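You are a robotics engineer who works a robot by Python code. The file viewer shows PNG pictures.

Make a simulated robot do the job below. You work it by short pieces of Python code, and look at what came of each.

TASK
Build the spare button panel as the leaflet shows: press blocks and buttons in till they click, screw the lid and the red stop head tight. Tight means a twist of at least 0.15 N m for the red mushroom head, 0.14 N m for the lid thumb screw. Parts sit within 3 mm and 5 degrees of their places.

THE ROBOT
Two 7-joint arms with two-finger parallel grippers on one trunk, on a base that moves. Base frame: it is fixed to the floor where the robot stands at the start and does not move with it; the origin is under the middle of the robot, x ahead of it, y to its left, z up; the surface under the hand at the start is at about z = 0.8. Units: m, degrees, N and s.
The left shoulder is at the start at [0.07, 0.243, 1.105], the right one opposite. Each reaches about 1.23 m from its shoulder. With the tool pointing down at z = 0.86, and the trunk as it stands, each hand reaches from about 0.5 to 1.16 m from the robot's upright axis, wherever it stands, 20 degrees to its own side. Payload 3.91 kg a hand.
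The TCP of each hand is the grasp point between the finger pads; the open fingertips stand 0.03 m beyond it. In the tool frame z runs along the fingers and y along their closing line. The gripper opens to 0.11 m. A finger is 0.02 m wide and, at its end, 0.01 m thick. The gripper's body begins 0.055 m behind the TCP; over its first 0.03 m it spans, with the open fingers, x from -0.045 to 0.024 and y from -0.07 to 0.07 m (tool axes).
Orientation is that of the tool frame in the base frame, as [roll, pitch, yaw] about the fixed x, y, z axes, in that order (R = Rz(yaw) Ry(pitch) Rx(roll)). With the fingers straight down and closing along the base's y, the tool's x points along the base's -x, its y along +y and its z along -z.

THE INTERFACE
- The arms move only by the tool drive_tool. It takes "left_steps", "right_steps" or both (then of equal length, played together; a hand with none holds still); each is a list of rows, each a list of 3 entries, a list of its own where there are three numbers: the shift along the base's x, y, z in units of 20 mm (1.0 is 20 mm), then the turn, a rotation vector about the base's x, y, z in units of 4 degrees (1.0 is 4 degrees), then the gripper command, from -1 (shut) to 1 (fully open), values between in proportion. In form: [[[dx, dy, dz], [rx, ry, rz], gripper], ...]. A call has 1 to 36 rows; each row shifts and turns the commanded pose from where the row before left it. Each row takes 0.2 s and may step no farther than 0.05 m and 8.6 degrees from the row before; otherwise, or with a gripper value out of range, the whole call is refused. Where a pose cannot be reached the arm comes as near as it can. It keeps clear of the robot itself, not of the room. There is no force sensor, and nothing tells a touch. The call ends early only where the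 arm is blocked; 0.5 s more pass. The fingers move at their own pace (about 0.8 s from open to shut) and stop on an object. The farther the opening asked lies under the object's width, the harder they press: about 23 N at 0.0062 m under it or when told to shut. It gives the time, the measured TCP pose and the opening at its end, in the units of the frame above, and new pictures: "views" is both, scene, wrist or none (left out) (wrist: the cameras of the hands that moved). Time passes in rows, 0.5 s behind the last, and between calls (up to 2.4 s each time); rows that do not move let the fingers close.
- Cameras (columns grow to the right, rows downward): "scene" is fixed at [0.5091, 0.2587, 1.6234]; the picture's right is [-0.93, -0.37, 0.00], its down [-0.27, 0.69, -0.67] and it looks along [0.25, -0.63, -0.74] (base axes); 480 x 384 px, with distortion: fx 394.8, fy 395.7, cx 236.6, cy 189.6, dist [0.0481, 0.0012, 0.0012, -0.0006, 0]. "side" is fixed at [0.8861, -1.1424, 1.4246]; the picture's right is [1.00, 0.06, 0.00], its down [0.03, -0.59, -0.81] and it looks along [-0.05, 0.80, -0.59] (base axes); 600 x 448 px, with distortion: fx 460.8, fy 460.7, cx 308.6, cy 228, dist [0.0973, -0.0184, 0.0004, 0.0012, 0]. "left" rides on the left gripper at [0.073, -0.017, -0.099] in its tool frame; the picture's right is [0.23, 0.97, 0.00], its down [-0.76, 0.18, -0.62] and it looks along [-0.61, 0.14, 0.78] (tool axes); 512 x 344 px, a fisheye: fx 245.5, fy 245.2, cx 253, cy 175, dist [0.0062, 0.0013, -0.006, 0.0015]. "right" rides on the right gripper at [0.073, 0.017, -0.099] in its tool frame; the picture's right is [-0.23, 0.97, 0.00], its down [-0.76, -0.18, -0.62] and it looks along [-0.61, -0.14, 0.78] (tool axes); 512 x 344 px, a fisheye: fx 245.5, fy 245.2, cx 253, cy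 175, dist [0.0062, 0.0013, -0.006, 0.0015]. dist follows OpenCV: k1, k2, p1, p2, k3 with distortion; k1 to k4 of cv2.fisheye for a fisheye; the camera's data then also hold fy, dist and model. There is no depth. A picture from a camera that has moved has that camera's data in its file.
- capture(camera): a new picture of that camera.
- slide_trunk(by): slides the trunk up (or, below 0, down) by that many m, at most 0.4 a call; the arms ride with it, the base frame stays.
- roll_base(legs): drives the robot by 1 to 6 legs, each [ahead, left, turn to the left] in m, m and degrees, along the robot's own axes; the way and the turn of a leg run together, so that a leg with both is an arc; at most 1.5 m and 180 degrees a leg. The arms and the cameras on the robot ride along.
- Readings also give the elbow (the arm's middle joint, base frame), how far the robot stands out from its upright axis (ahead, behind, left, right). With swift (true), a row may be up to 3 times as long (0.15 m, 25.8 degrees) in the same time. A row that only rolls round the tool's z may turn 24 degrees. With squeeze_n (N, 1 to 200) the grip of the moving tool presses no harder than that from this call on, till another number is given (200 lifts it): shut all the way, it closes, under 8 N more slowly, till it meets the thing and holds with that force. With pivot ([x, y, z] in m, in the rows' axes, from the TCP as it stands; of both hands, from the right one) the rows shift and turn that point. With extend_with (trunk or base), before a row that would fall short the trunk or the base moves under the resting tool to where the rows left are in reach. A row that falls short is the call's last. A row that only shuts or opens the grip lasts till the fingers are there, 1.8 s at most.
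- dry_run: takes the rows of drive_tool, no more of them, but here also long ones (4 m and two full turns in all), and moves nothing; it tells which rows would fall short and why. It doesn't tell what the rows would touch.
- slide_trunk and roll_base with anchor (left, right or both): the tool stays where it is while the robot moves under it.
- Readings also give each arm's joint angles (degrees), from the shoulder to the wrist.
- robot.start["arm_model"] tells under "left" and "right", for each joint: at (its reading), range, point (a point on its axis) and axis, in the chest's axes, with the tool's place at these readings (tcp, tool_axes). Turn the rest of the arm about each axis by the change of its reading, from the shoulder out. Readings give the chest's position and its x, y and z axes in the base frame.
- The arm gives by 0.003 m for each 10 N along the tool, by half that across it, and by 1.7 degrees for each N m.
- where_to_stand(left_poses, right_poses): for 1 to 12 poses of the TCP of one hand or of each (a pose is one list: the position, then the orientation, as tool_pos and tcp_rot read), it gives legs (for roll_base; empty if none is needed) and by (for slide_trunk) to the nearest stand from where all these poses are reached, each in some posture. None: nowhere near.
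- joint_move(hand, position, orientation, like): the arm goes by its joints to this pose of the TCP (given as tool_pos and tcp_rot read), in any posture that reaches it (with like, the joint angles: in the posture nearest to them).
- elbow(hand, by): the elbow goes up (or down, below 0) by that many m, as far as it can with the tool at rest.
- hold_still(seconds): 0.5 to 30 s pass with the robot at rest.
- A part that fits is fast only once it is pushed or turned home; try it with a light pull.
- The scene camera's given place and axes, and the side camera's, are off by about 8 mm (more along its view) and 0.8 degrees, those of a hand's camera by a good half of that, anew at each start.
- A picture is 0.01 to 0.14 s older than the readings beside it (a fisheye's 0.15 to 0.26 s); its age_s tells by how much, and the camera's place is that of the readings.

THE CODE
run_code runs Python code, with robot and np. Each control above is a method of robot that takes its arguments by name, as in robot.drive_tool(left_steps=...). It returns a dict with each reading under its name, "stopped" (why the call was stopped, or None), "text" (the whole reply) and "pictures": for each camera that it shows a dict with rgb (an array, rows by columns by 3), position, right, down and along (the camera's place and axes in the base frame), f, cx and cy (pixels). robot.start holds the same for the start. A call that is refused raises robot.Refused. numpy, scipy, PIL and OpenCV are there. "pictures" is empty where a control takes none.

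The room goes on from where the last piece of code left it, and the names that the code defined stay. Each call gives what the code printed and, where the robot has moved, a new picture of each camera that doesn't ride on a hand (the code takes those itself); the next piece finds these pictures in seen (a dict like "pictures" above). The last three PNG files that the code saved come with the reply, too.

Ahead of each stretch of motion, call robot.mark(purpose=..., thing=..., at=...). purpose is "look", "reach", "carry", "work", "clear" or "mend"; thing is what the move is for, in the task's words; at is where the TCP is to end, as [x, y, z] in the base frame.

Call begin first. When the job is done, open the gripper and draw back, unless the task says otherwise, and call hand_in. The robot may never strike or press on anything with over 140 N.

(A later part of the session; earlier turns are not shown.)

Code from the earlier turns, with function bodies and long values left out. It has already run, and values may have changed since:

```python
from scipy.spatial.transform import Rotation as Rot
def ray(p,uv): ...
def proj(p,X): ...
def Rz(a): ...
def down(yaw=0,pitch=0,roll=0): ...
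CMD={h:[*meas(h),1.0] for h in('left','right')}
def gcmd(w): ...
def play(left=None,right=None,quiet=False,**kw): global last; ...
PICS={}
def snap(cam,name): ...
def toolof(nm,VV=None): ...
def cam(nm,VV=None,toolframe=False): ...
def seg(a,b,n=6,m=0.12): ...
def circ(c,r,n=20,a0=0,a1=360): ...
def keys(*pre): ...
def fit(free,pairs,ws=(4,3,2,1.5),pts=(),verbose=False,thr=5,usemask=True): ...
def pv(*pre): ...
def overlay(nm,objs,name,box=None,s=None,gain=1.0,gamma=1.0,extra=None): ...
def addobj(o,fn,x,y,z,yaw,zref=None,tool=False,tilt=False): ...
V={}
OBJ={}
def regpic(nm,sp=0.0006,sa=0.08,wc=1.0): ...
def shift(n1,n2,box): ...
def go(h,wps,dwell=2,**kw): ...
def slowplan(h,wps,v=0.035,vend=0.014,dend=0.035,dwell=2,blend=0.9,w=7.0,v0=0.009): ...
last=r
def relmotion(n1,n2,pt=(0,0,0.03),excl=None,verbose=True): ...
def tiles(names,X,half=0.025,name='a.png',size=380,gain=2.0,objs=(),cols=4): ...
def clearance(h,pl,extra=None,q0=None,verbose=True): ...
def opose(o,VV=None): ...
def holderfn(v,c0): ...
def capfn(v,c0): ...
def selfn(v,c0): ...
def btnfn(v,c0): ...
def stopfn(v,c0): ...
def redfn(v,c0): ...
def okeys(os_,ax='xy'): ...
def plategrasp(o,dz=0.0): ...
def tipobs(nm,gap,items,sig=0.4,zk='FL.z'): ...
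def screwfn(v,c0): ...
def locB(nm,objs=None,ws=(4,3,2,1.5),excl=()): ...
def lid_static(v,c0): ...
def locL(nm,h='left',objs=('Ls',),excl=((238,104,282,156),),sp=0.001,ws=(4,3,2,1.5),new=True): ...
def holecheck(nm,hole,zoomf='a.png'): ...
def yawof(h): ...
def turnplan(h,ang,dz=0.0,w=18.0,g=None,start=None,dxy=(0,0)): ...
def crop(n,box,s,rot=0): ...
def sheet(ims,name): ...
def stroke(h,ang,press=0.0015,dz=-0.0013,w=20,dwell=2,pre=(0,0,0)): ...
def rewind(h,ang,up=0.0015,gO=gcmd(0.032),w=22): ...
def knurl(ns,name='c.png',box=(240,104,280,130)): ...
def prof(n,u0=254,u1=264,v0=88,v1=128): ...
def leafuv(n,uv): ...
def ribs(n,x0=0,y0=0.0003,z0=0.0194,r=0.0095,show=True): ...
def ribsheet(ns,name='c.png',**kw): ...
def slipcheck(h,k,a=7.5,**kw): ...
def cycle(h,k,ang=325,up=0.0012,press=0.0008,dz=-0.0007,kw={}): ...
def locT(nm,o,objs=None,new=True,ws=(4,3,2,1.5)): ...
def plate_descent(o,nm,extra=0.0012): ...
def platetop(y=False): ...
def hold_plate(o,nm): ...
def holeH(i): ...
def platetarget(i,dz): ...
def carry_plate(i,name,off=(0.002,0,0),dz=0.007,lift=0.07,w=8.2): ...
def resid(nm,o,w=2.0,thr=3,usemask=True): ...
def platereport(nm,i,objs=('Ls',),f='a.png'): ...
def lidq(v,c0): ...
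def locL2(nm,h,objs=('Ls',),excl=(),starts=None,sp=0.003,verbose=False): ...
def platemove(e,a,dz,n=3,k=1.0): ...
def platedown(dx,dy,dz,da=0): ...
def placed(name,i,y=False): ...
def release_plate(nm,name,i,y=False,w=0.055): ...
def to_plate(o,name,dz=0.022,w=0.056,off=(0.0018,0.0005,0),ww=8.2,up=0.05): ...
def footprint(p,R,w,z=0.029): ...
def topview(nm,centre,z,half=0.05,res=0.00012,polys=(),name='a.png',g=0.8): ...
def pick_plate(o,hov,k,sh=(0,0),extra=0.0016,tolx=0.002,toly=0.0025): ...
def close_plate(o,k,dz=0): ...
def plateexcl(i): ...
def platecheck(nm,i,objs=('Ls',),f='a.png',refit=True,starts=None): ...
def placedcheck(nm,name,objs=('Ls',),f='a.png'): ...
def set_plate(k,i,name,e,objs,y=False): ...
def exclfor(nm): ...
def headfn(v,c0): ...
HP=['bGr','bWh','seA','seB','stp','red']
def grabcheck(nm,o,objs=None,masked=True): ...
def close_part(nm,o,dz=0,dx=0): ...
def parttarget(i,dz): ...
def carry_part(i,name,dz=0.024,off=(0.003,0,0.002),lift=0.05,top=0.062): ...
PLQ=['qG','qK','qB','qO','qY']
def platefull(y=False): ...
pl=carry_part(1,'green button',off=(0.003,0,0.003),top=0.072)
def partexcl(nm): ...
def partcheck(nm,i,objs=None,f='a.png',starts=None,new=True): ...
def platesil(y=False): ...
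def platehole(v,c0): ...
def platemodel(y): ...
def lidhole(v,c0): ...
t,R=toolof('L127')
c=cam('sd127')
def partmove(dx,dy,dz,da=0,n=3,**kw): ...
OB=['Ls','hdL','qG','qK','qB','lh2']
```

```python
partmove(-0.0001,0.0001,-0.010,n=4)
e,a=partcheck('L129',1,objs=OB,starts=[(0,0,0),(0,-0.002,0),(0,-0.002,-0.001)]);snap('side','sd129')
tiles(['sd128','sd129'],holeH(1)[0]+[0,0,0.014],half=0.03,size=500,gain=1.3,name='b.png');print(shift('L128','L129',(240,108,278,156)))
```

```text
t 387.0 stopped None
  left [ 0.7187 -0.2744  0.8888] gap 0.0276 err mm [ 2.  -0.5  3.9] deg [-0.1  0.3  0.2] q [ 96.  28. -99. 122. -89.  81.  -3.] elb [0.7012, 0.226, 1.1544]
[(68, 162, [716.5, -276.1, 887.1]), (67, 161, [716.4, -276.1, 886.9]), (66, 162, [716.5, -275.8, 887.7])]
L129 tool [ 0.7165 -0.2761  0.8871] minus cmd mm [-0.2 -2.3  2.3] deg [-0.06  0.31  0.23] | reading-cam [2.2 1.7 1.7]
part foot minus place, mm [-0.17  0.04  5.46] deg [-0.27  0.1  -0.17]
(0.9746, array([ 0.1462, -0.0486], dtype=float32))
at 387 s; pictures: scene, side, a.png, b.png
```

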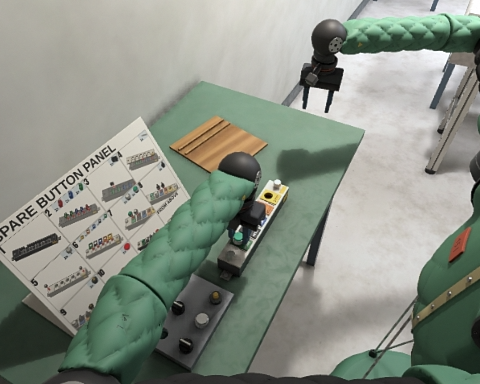

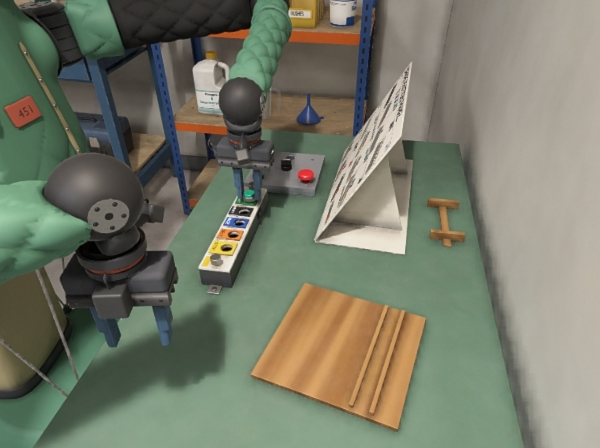

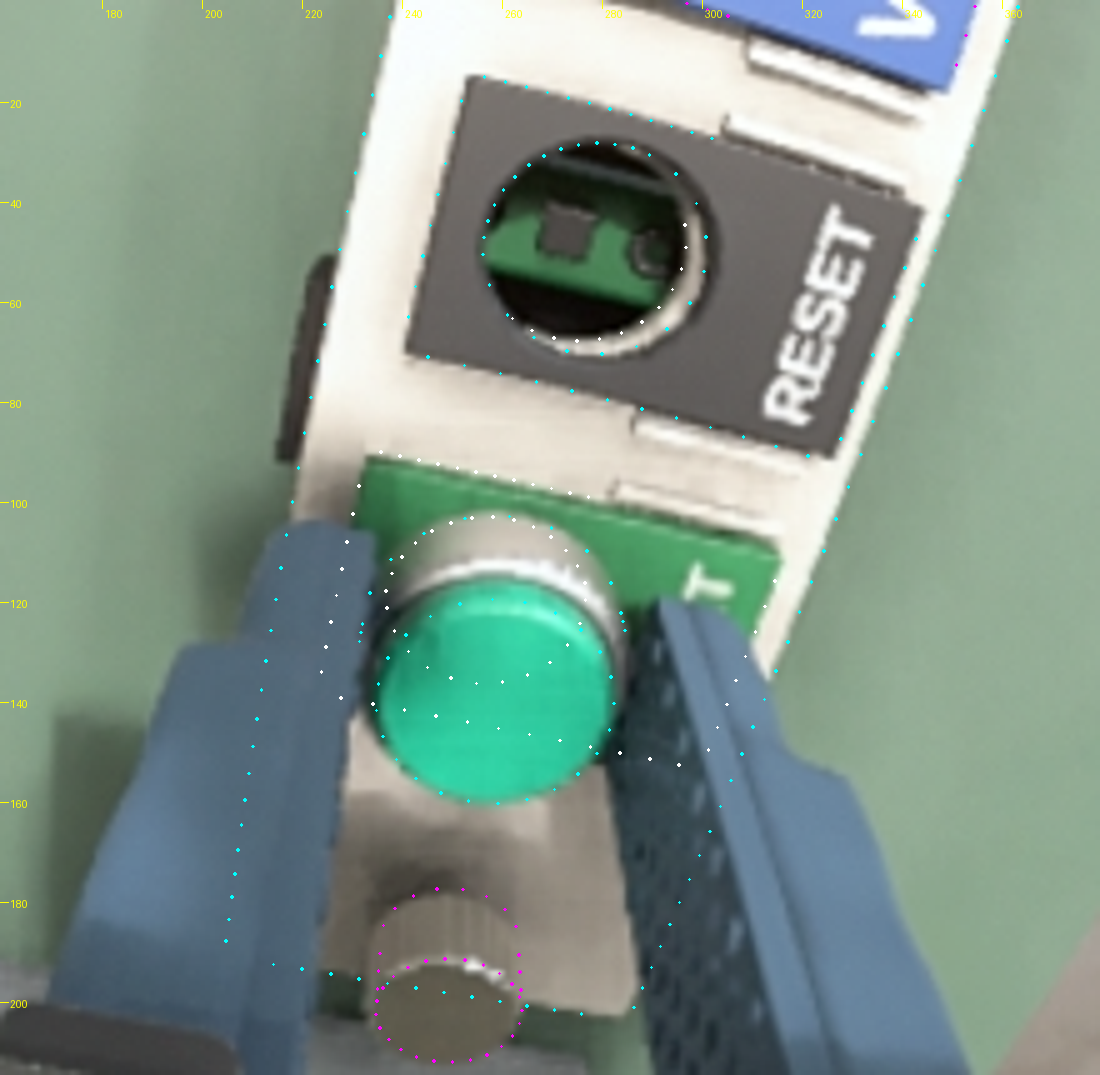

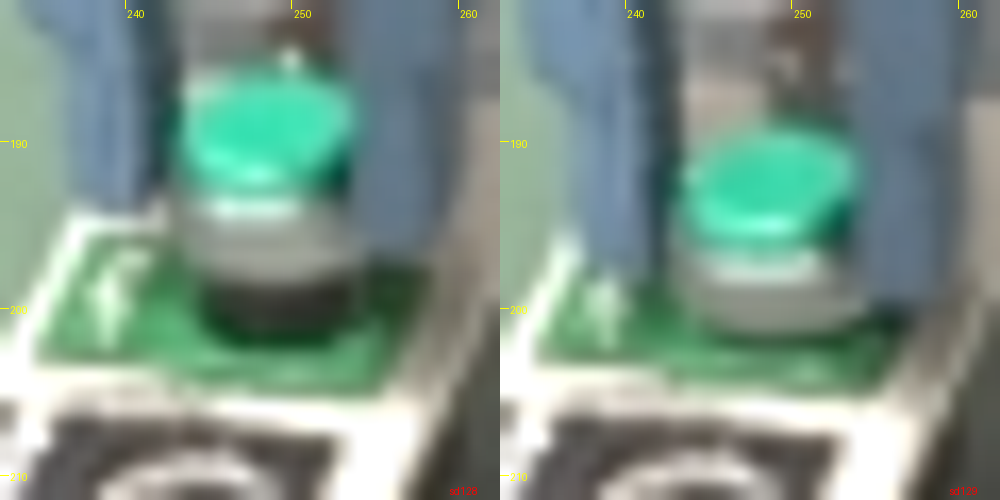

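```python
PARTS={}
def depthpts(nm,uv):
    c=cam(nm);t,R=opose('Ls');o=R.T@(c['position']-t);d=ray(c,uv)@R
    at=lambda z: o+d*((z-o[2])/d[:,2])[:,None]
    z=np.full(len(d),0.803-t[2]);ok=d[:,2]<-0.25
    tB,RB_=opose('B');XB=((at(tB[2]-t[2])@R.T+t)-tB)@RB_;inB=np.abs(XB[:,:2]).max(1)<0.094;z[inB]=tB[2]-t[2];ok&=~(inB&(np.abs(XB[:,:2]).max(1)<0.085))
    X=at(0);inL=(np.abs(X[:,0])<0.034)&(np.abs(X[:,1])<0.15);z[inL]=0
    X=at(0.0039);z[(X[:,0]>-0.0265)&(X[:,0]<0.0245)&(X[:,1]<0.101)&(X[:,1]>-0.107)]=0.003
    for i in range(1,6):
        cy=V['Lq.y%d'%i];z[np.hypot(X[:,0]-0.006,X[:,1]-cy)<0.009]=-0.013
        if i in PARTS:
            for h in(0.006,0.012,PARTS[i]):
                Y=at(0.0039+h);z[np.hypot(Y[:,0]-0.006,Y[:,1]-cy)<0.0145]=0.0039+h
    X=at(0.0178);z[np.hypot(X[:,0],np.abs(X[:,1])-0.1327)<0.0115]=0.0178
    X=at(z);return X@R.T+t,ok&(np.linalg.norm(X[:,:2],axis=1)<0.3)
def capblob(n,i,h=0.0152,col='g',r=7):
    c=cam(n);u=proj(c,holeH(i)[0]+[0,0,0.0039+h])[0];a=(PICS[n]['rgb'].astype(float)/255)**2.2
    yy,xx=np.mgrid[int(u[1])-7:int(u[1])+5,int(u[0])-r:int(u[0])+r+1];P_=a[yy,xx]
    w=np.maximum(0,P_[...,2]-P_[...,0]-0.03)*(P_[...,1]>P_[...,2]) if col=='g' else np.maximum(0,P_.min(2)-0.3)
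    return np.array([(w*xx).sum(),(w*yy).sum()])/w.sum()
def stage(k,prev,box=(240,108,278,156)):
    snap('left',k);regpic(k);snap('side','sd'+k[1:]);ex=partexcl(k);PICS[k]['excl']=ex
    x=relmotion(prev,k,excl=ex)
    t0,R0=toolof(prev);t1=t0+x[:3]*1e-3;tq,Rq=toolof(k)
    for s,d in zip('xyz',t1-tq): V['P_%s.%s'%(k,s)]+=d
    try: print('  part in hand px',shift(prev,k,box),'cmd z %.4f'%CMD['left'][0][2],'z now %.4f'%t1[2])
    except Exception as ex_: print('shift failed')
    return x
relmotion('L128','L129',excl=partexcl('L128'))
p,Rc_,g=CMD['left'];z129=p[2]
robot.mark(purpose='work',thing='green button',at=[float(x) for x in p+[0,0,-0.0055]])
go('left',[(p+[0,0,-0.0055],None,None)],n=3,quiet=True);stage('L130','L129')
go('left',[(p+[0,0,-0.0125],None,None)],n=3,ease=False,quiet=True);stage('L131','L130')
for n in('sd129','sd130','sd131'): print(n,capblob(n,1))
tiles(['sd129','sd130','sd131'],holeH(1)[0]+[0,0,0.014],half=0.03,size=500,gain=1.3,name='b.png',cols=3)
sheet([crop(n,(215,75,325,175),5.5) for n in('L129','L130','L131')],'a.png')
```

```text
rel L128 L129 mm [-0.17  0.01 -8.08] deg [ 0.76  0.78 -0.11] n 98 med 0.283
rel L129 L130 mm [ 0.12 -0.24 -4.86] deg [ 0.23  0.38 -0.07] n 72 med 0.138
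  part in hand px (0.9762, array([0.0655, 0.0903], dtype=float32)) cmd z 0.8794 z now 0.8823
rel L130 L131 mm [ 0.01 -0.06 -0.74] deg [ 0.05 -0.18  0.01] n 129 med 0.106
  part in hand px (0.9827, array([0.1834, 0.745 ], dtype=float32)) cmd z 0.8724 z now 0.8815
sd129 [248.458  193.2814]
sd130 [248.4016 194.8731]
sd131 [248.2853 195.1525]
at 390 s; pictures: scene, side, b.png, a.png
```

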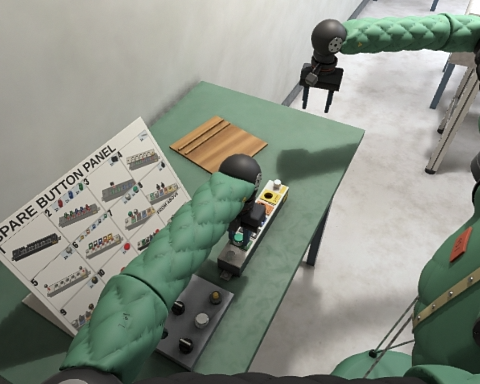

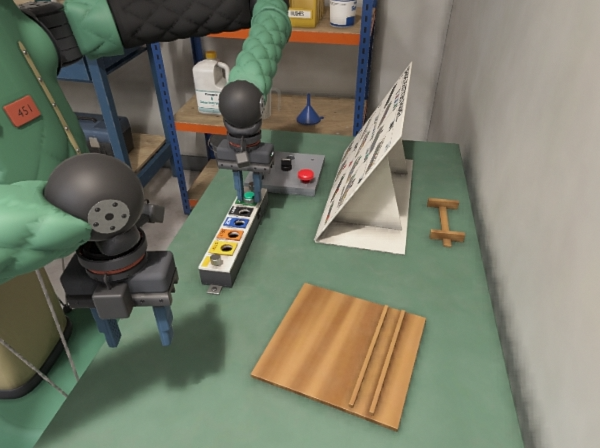

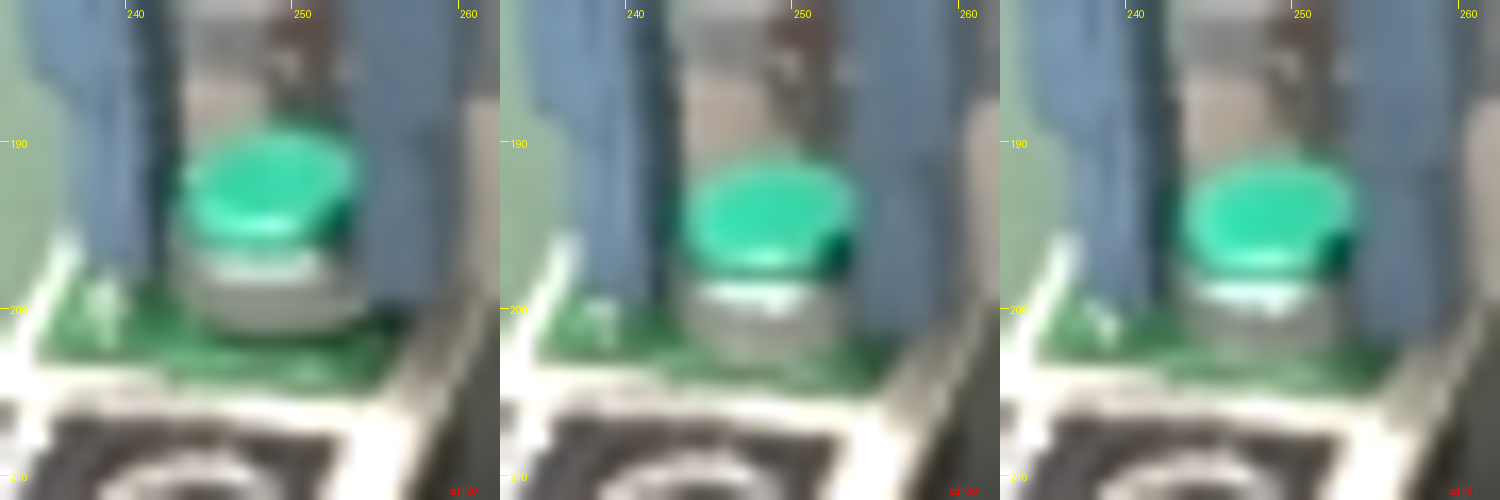

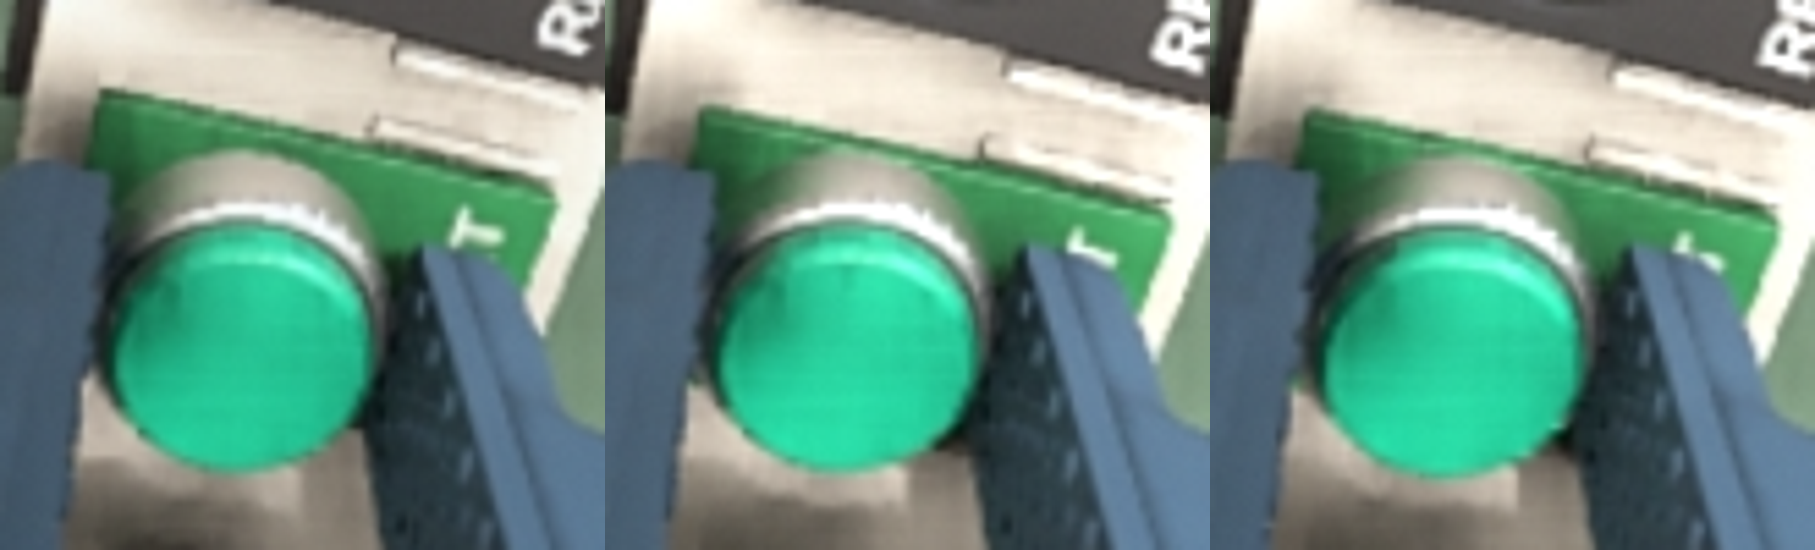

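```python
p,Rc_,g=CMD['left']
go('left',[(np.r_[p[:2],0.8812],None,None)],n=6,quiet=True);stage('L132','L131')
for n in('sd130','sd131','sd132'): print(n,capblob(n,1))
print(shift('L129','L132',(240,108,278,156)))
box=(222,66,268,108)
X=proj(cam('sd132'),CMD['left'][0]+[0,0,0.24])[0];bx=(int(X[0])-22,int(X[1])-18,int(X[0])+22,int(X[1])+22)
for a_,b_ in(('sd129','sd130'),('sd130','sd131'),('sd131','sd132')): print(a_,b_,shift(a_,b_,bx))
tiles(['sd130','sd131','sd132'],holeH(1)[0]+[0,0,0.014],half=0.03,size=500,gain=1.3,name='b.png',cols=3)
sheet([crop(n,(215,75,325,175),5.5) for n in('L130','L131','L132')],'a.png')
```

```text
rel L131 L132 mm [ 0.03 -0.02 -0.06] deg [ 0.1   0.1  -0.04] n 137 med 0.067
  part in hand px (0.9918, array([-0.3114,  0.1718], dtype=float32)) cmd z 0.8812 z now 0.8815
sd130 [248.4016 194.8731]
sd131 [248.2853 195.1525]
sd132 [248.3857 194.9661]
(0.9678, array([0.1169, 1.0724], dtype=float32))
sd129 sd130 (0.9492, array([0.5132, 1.5099], dtype=float32))
sd130 sd131 (0.9886, array([-0.0893,  0.3183], dtype=float32))
sd131 sd132 (0.9994, array([0.0391, 0.0344], dtype=float32))
at 391 s; pictures: scene, side, b.png, a.png
```

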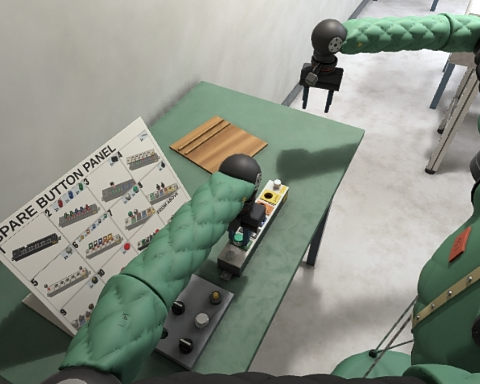

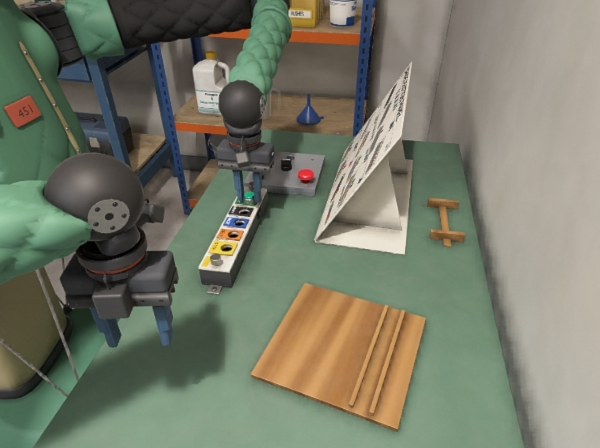

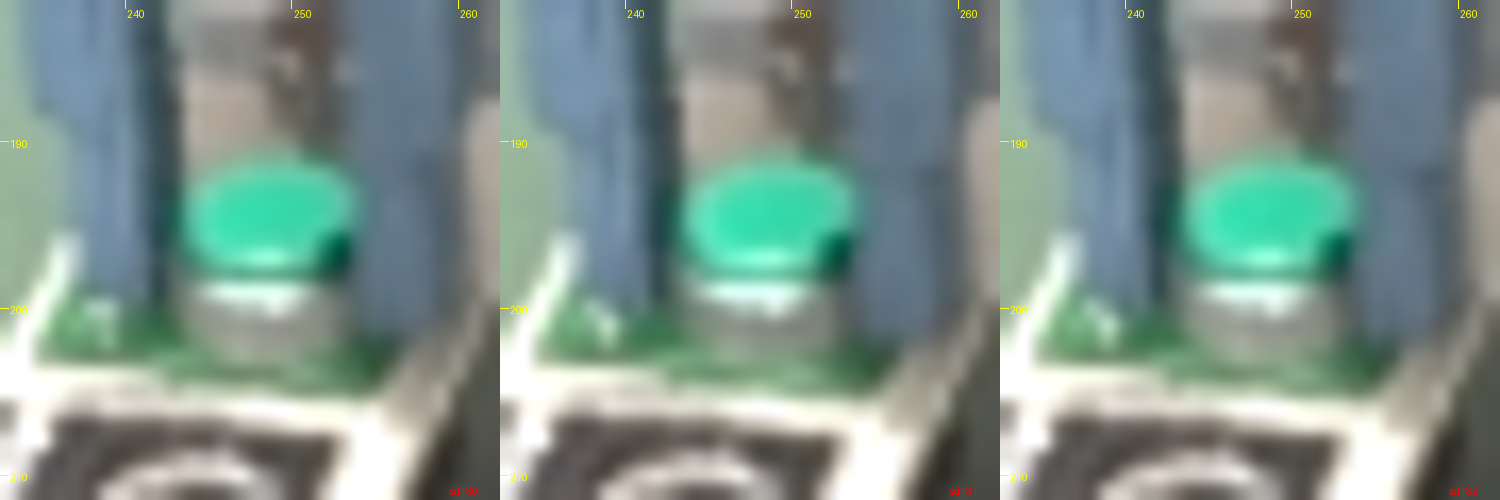

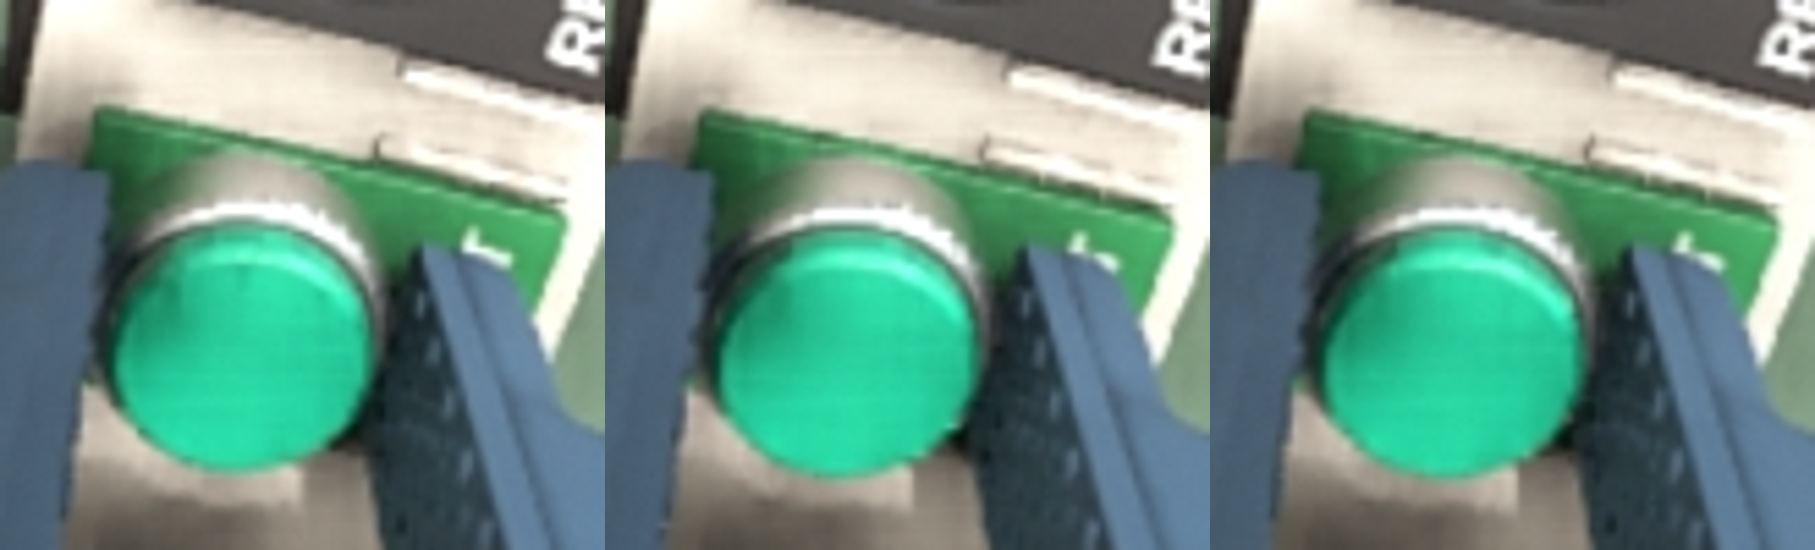

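```python
p,Rc_,g=CMD['left'];robot.mark(purpose='clear',thing='green button',at=[float(x) for x in p])
play(left=[(p,Rc_,gcmd(0.042))]*4)
stage('L133','L132')
X=proj(cam('sd132'),CMD['left'][0]+[0,0,0.24])[0];bx=(int(X[0])-22,int(X[1])-18,int(X[0])+22,int(X[1])+22)
print(shift('sd132','sd133',bx));print(capblob('sd132',1),capblob('sd133',1))
tiles(['sd132','sd133'],holeH(1)[0]+[0,0,0.014],half=0.03,size=500,gain=1.3,name='b.png',cols=3)
sheet([crop(n,(215,75,325,175),5.5) for n in('L132','L133')],'a.png')
```

```text
t 392.5 stopped None
  left [ 0.7167 -0.2745  0.8843] gap 0.0414 err mm [ 0.  -0.6  3.1] deg [0.1 0.2 0.2] q [  97.   28. -100.  122.  -89.   81.   -3.] elb [0.7029, 0.2237, 1.1586]
rel L132 L133 mm [0.02 0.23 1.88] deg [ 0.13 -0.03  0.02] n 83 med 0.2
  part in hand px (0.9511, array([-0.4054, -2.0673], dtype=float32)) cmd z 0.8812 z now 0.8834
(0.9899, array([-0.167 , -0.5639], dtype=float32))
[248.3857 194.9661] [248.3584 194.8779]
at 393 s; pictures: scene, side, b.png, a.png
```

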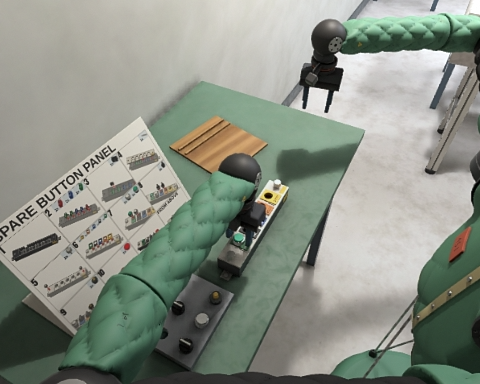

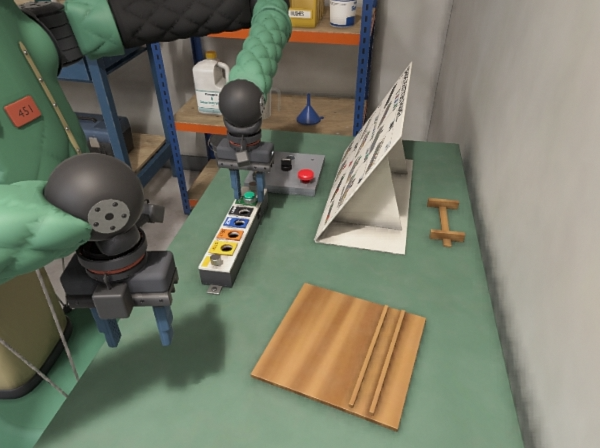

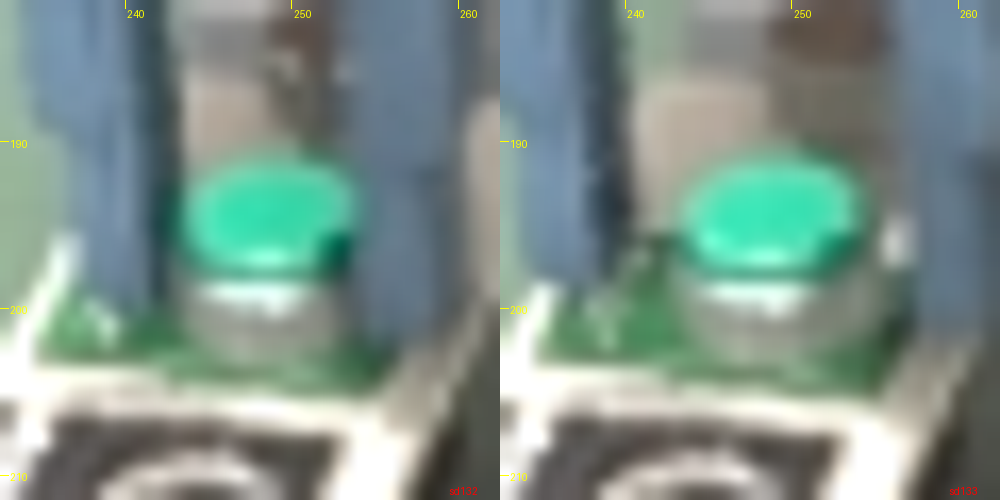

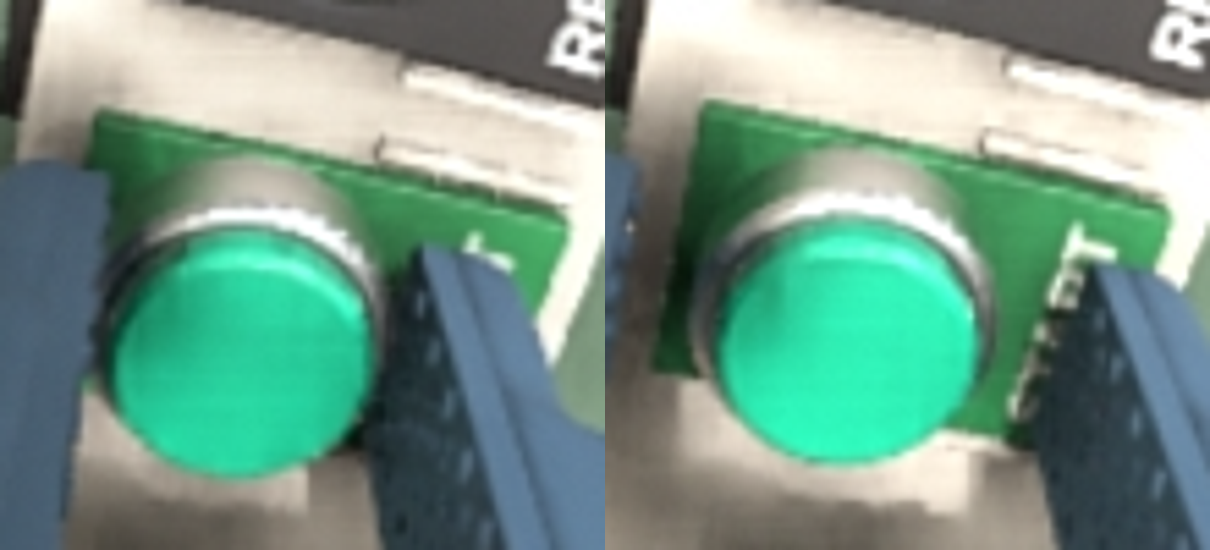

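```python
PARTS[1]=0.0152;HP.remove('bGr')
addobj('iG',btnfn,V['Lq.hx'],V['Lq.y1'],V['PLd.t'],0);OBJ['iG']['parent']='Ls'
def to_part(o,name,h,w=0.042,off=(0.0016,-0.0015,0.0033),yaw=83.4,zc=0.925,clear=0.016):
    p,Rc_,g=CMD['left'];pT=opose(o)[0]+[0,0,h+clear+0.0295]-np.array(off);RT=down(yaw)
    wps=[(p+[0,0,0.022],Rc_,g),(np.r_[(p+(pT-p)*0.06)[:2],zc],Rc_,gcmd(w)),(np.r_[(pT+(p-pT)*0.08)[:2],zc-0.004],RT,gcmd(w)),(pT,RT,gcmd(w))]
    pl=slowplan('left',wps,v=0.038,blend=0.55,v0=0.008,vend=0.014,w=8.2);print(len(pl));clearance('left',pl)
    robot.mark(purpose='reach',thing=name,at=[float(x) for x in pT]);return pl
play(left=to_part('bWh','white button',0.0152))
t,R,e=grabcheck('L134','bWh')
```

```text
14
min hand-leaflet 0.122 hand-wall 0.455 forearm axis-leaflet 0.290 lowest 0.850 elbow z 1.145 ikerr 0.0000 [  97.   53. -102.  130.  -90.   82.  -19.]
t 395.4 stopped None
  left [ 0.7195 -0.0674  0.8831] gap 0.0414 err mm [ 0.9 -0.7  3.5] deg [0.1 0.2 0. ] q [  97.   52. -102.  130.  -91.   82.  -19.] elb [0.5681, 0.4075, 1.1422]
L134 tool [ 0.7192 -0.0685  0.8821] minus cmd mm [ 0.6 -1.8  2.5] deg [ 0.26  0.23 -0.05] | reading-cam [0.3 1.1 1. ]
bWh x=719.95(0.06) y=-68.46(0.08) c=-6.50(0.00) z=0.00(0.00)
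bWh foot in tool [ 0.09 -1.05 59.91]
at 395 s; pictures: scene, side, a.png
```

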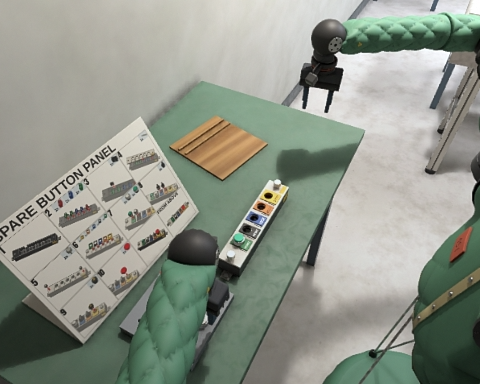

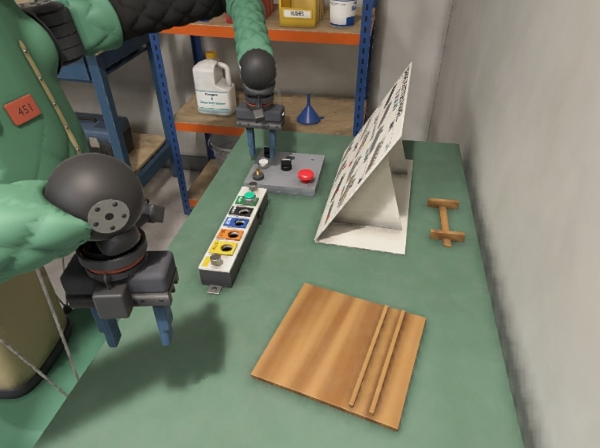

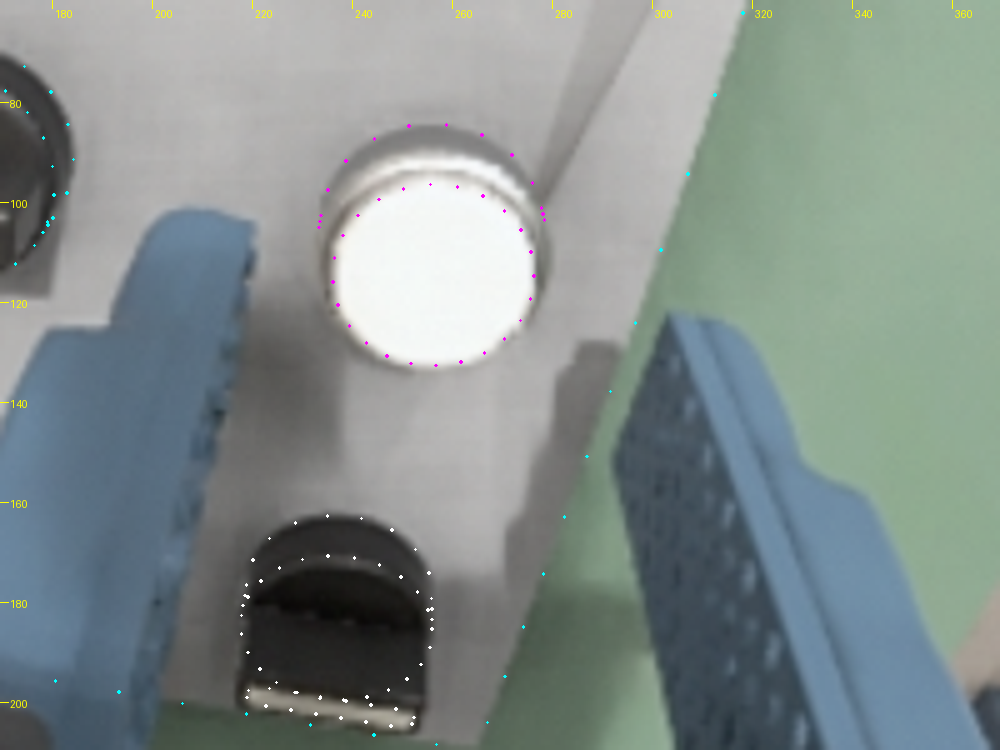

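```python
import inspect
tgt=CMD['left'][0]+(opose('bWh')[0]+[0,0,0.033]-t)
print(tgt)
robot.mark(purpose='reach',thing='white button',at=[float(x) for x in tgt])
go('left',[(tgt,None,None)],n=4)
t,R,e=grabcheck('L135','bWh')
```

```text
[ 0.7194 -0.0666  0.8527]
t 396.7 stopped None
  left [ 0.7197 -0.0671  0.8567] gap 0.0414 err mm [ 0.3 -0.5  4. ] deg [0.1 0.2 0. ] q [  95.   52. -103.  130.  -94.   81.  -19.] elb [0.5738, 0.4084, 1.131]
L135 tool [ 0.7196 -0.069   0.8553] minus cmd mm [ 0.3 -2.4  2.6] deg [ 0.04  0.14 -0.05] | reading-cam [0.1 1.9 1.4]
bWh x=719.89(0.06) y=-68.00(0.06) c=-6.50(0.00) z=0.00(0.00)
bWh foot in tool [-1.04 -0.24 33.11]
at 397 s; pictures: scene, side, a.png
```

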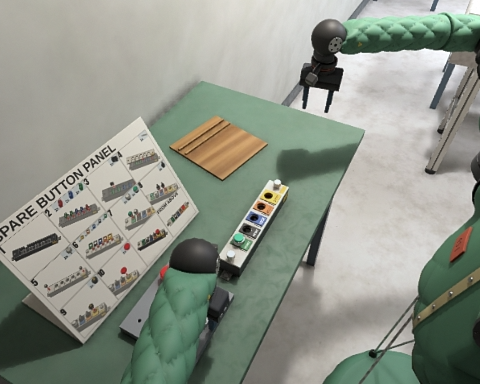

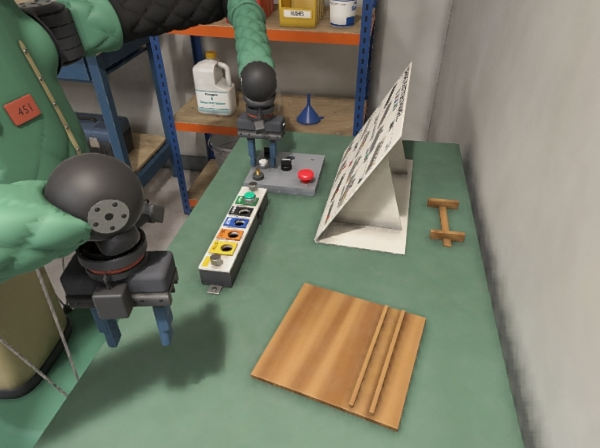

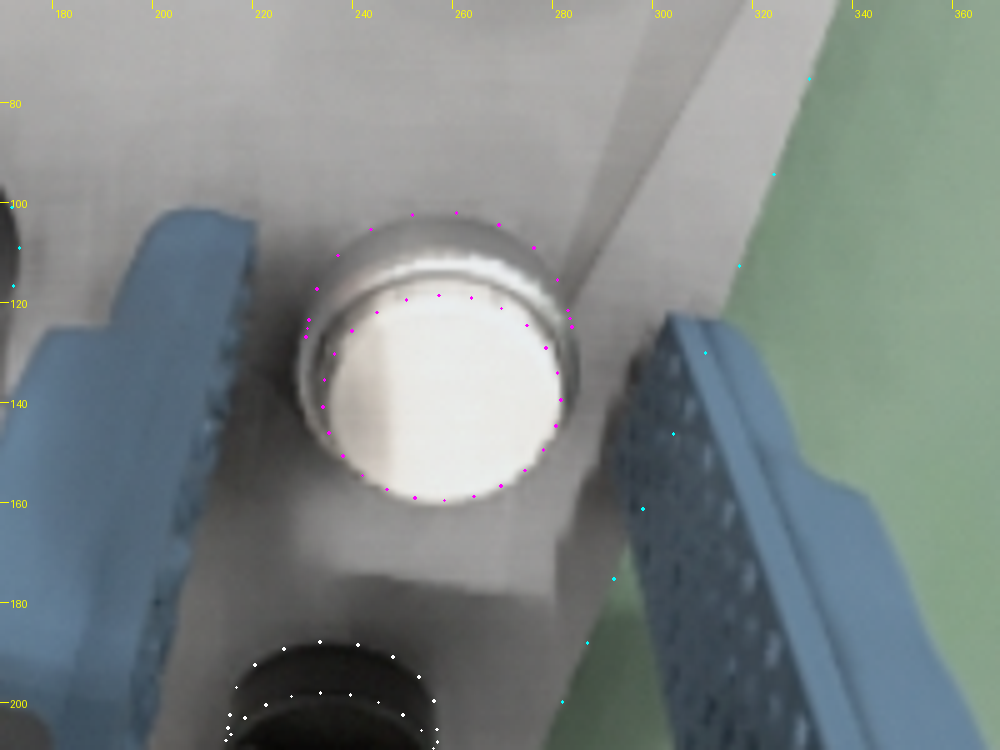

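```python
close_part('L136','bWh')
print(last['left_opening'] if 'left_opening' in last else '')
```

```text
t 397.9 stopped None
  left [ 0.7203 -0.0676  0.8557] gap 0.0275 err mm [ 0.9 -1.   3. ] deg [0.  0.4 0.2] q [  95.   52. -103.  130.  -94.   81.  -19.] elb [0.5738, 0.4084, 1.131]
L136 tool [ 0.7205 -0.0694  0.8553] minus cmd mm [ 1.2 -2.8  2.7] deg [0.28 0.28 0.21] | reading-cam [-0.2  1.8  0.4]
bWh x=720.21(0.07) y=-68.52(0.06) c=-6.50(0.00) z=0.00(0.00)
Ah x=-0.73(0.00) y=0.24(0.00) c=0.00(0.00) z=33.14(0.00) a=0.00(0.00) b=0.00(0.00)
at 398 s; pictures: scene, side, b.png
```

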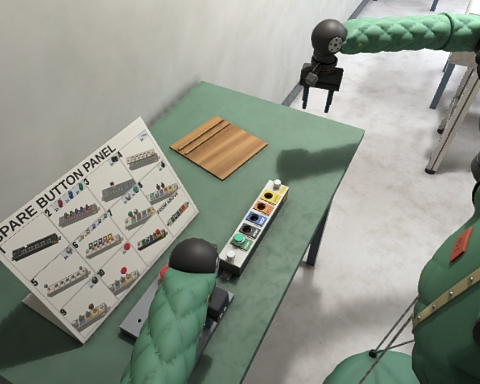

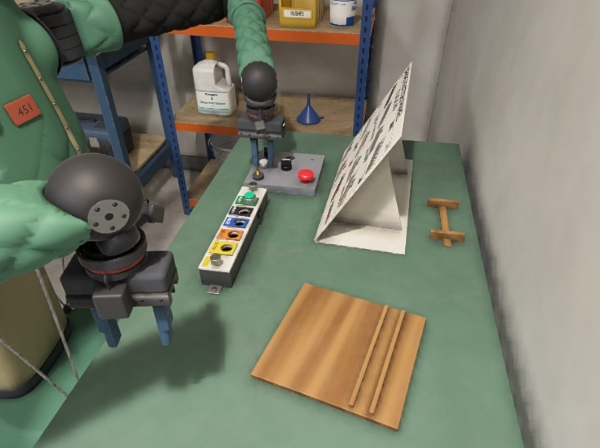

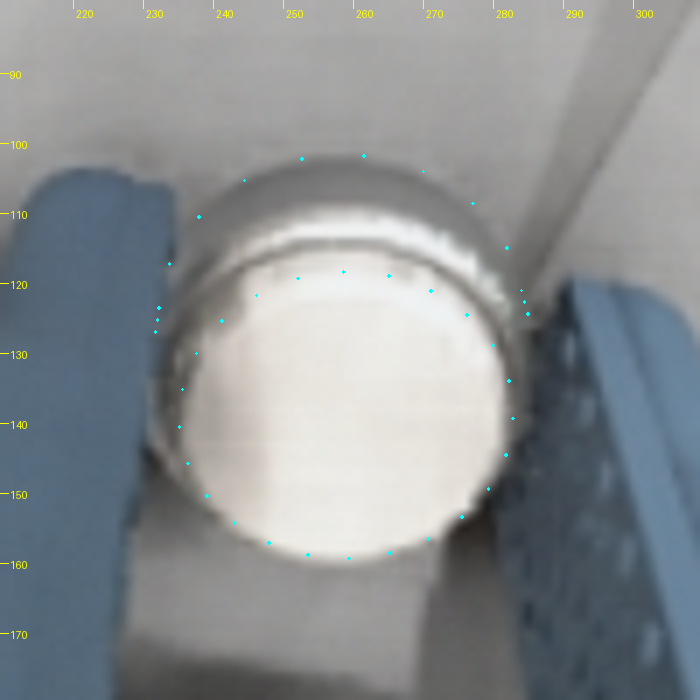

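```python
V['Ah.y']=0.0002
pl=carry_part(2,'white button',off=(0.0008,-0.0024,0.002),dz=0.018,top=0.072)
play(left=pl)
OB=['Ls','hdL','hdR','qG','qK','qB','qO','qY','lh3','lh4','lh5']
e,a=partcheck('L137',2,OB)
```

```text
17 [[-0.0, 0.0, 0.0074], [-0.0, -0.0005, 0.0196], [-0.0001, -0.0041, 0.0394], [-0.0006, -0.0194, 0.0682]]
min hand-leaflet 0.124 hand-wall 0.457 forearm axis-leaflet 0.292 lowest 0.830 elbow z 1.133 ikerr 0.0000 [ 97.  23. -98. 120. -87.  82.  -0.]
t 401.4 stopped None
  left [ 0.7122 -0.3176  0.9008] gap 0.0275 err mm [ 1.  -2.6  3.1] deg [0.  0.2 0.3] q [ 98.  24. -99. 120. -87.  81.   0.] elb [0.7182, 0.1833, 1.1671]
[(85, 157, [711.6, -318.6, 900.7]), (85, 157, [711.6, -318.6, 900.7]), (67, 166, [712.0, -315.4, 901.0])]
L137 tool [ 0.7116 -0.3186  0.9007] minus cmd mm [ 0.4 -3.6  2.9] deg [0.04 0.27 0.48] | reading-cam [0.6 1.  0.1]
part foot minus place, mm [-0.41 -1.26 18.94] deg [-0.23 -0.04  0.48]
at 401 s; pictures: scene, side, a.png
```

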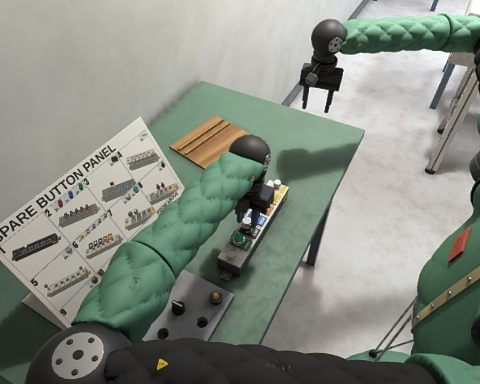

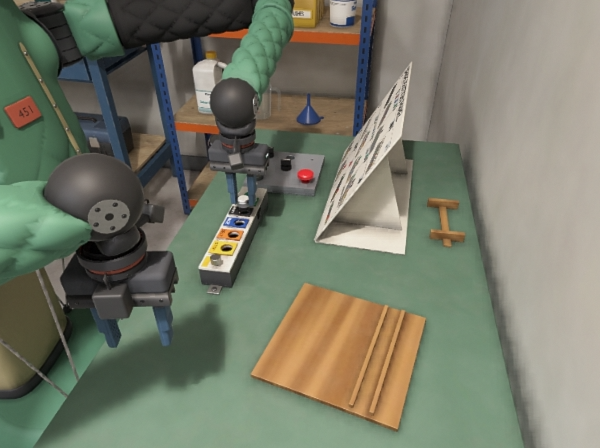

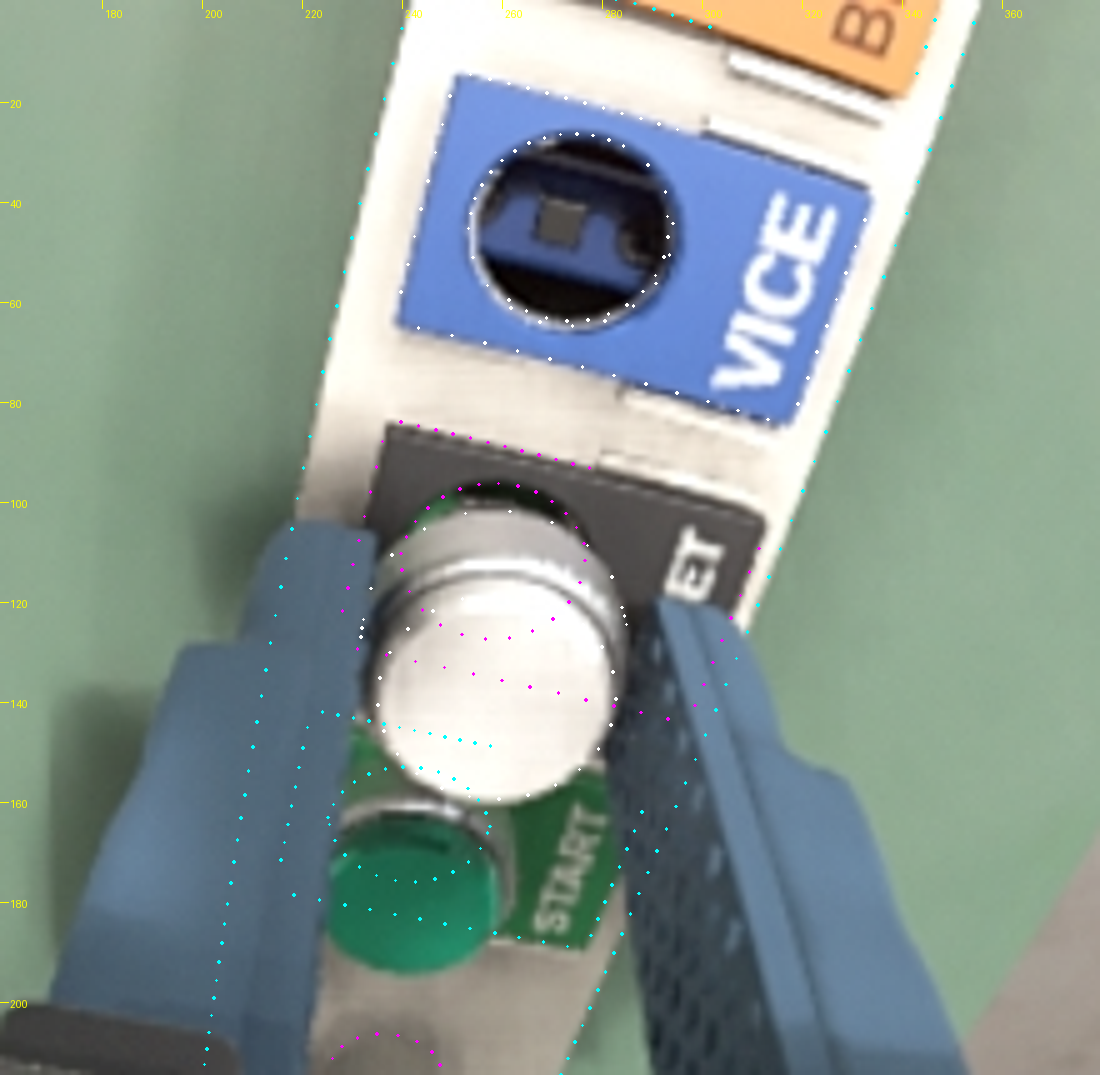

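```python
partmove(-0.0004,0.0012,-0.0045,n=2)
e,a=partcheck('L138',2,OB)
```

```text
t 402.3 stopped None
  left [ 0.7121 -0.3154  0.8967] gap 0.0275 err mm [ 1.2 -1.6  3.5] deg [0.  0.2 0.3] q [ 97.  24. -99. 120. -87.  81.   0.] elb [0.7164, 0.1823, 1.1657]
[(76, 148, [711.0, -316.9, 895.6]), (75, 148, [711.0, -316.9, 895.6]), (65, 141, [711.4, -314.4, 896.3])]
L138 tool [ 0.711  -0.3169  0.8956] minus cmd mm [ 0.1 -3.2  2.3] deg [-0.03  0.28  0.41] | reading-cam [1.1 1.5 1.1]
part foot minus place, mm [-1.2   0.33 13.82] deg [-0.3  -0.04  0.41]
at 402 s; pictures: scene, side, a.png
```

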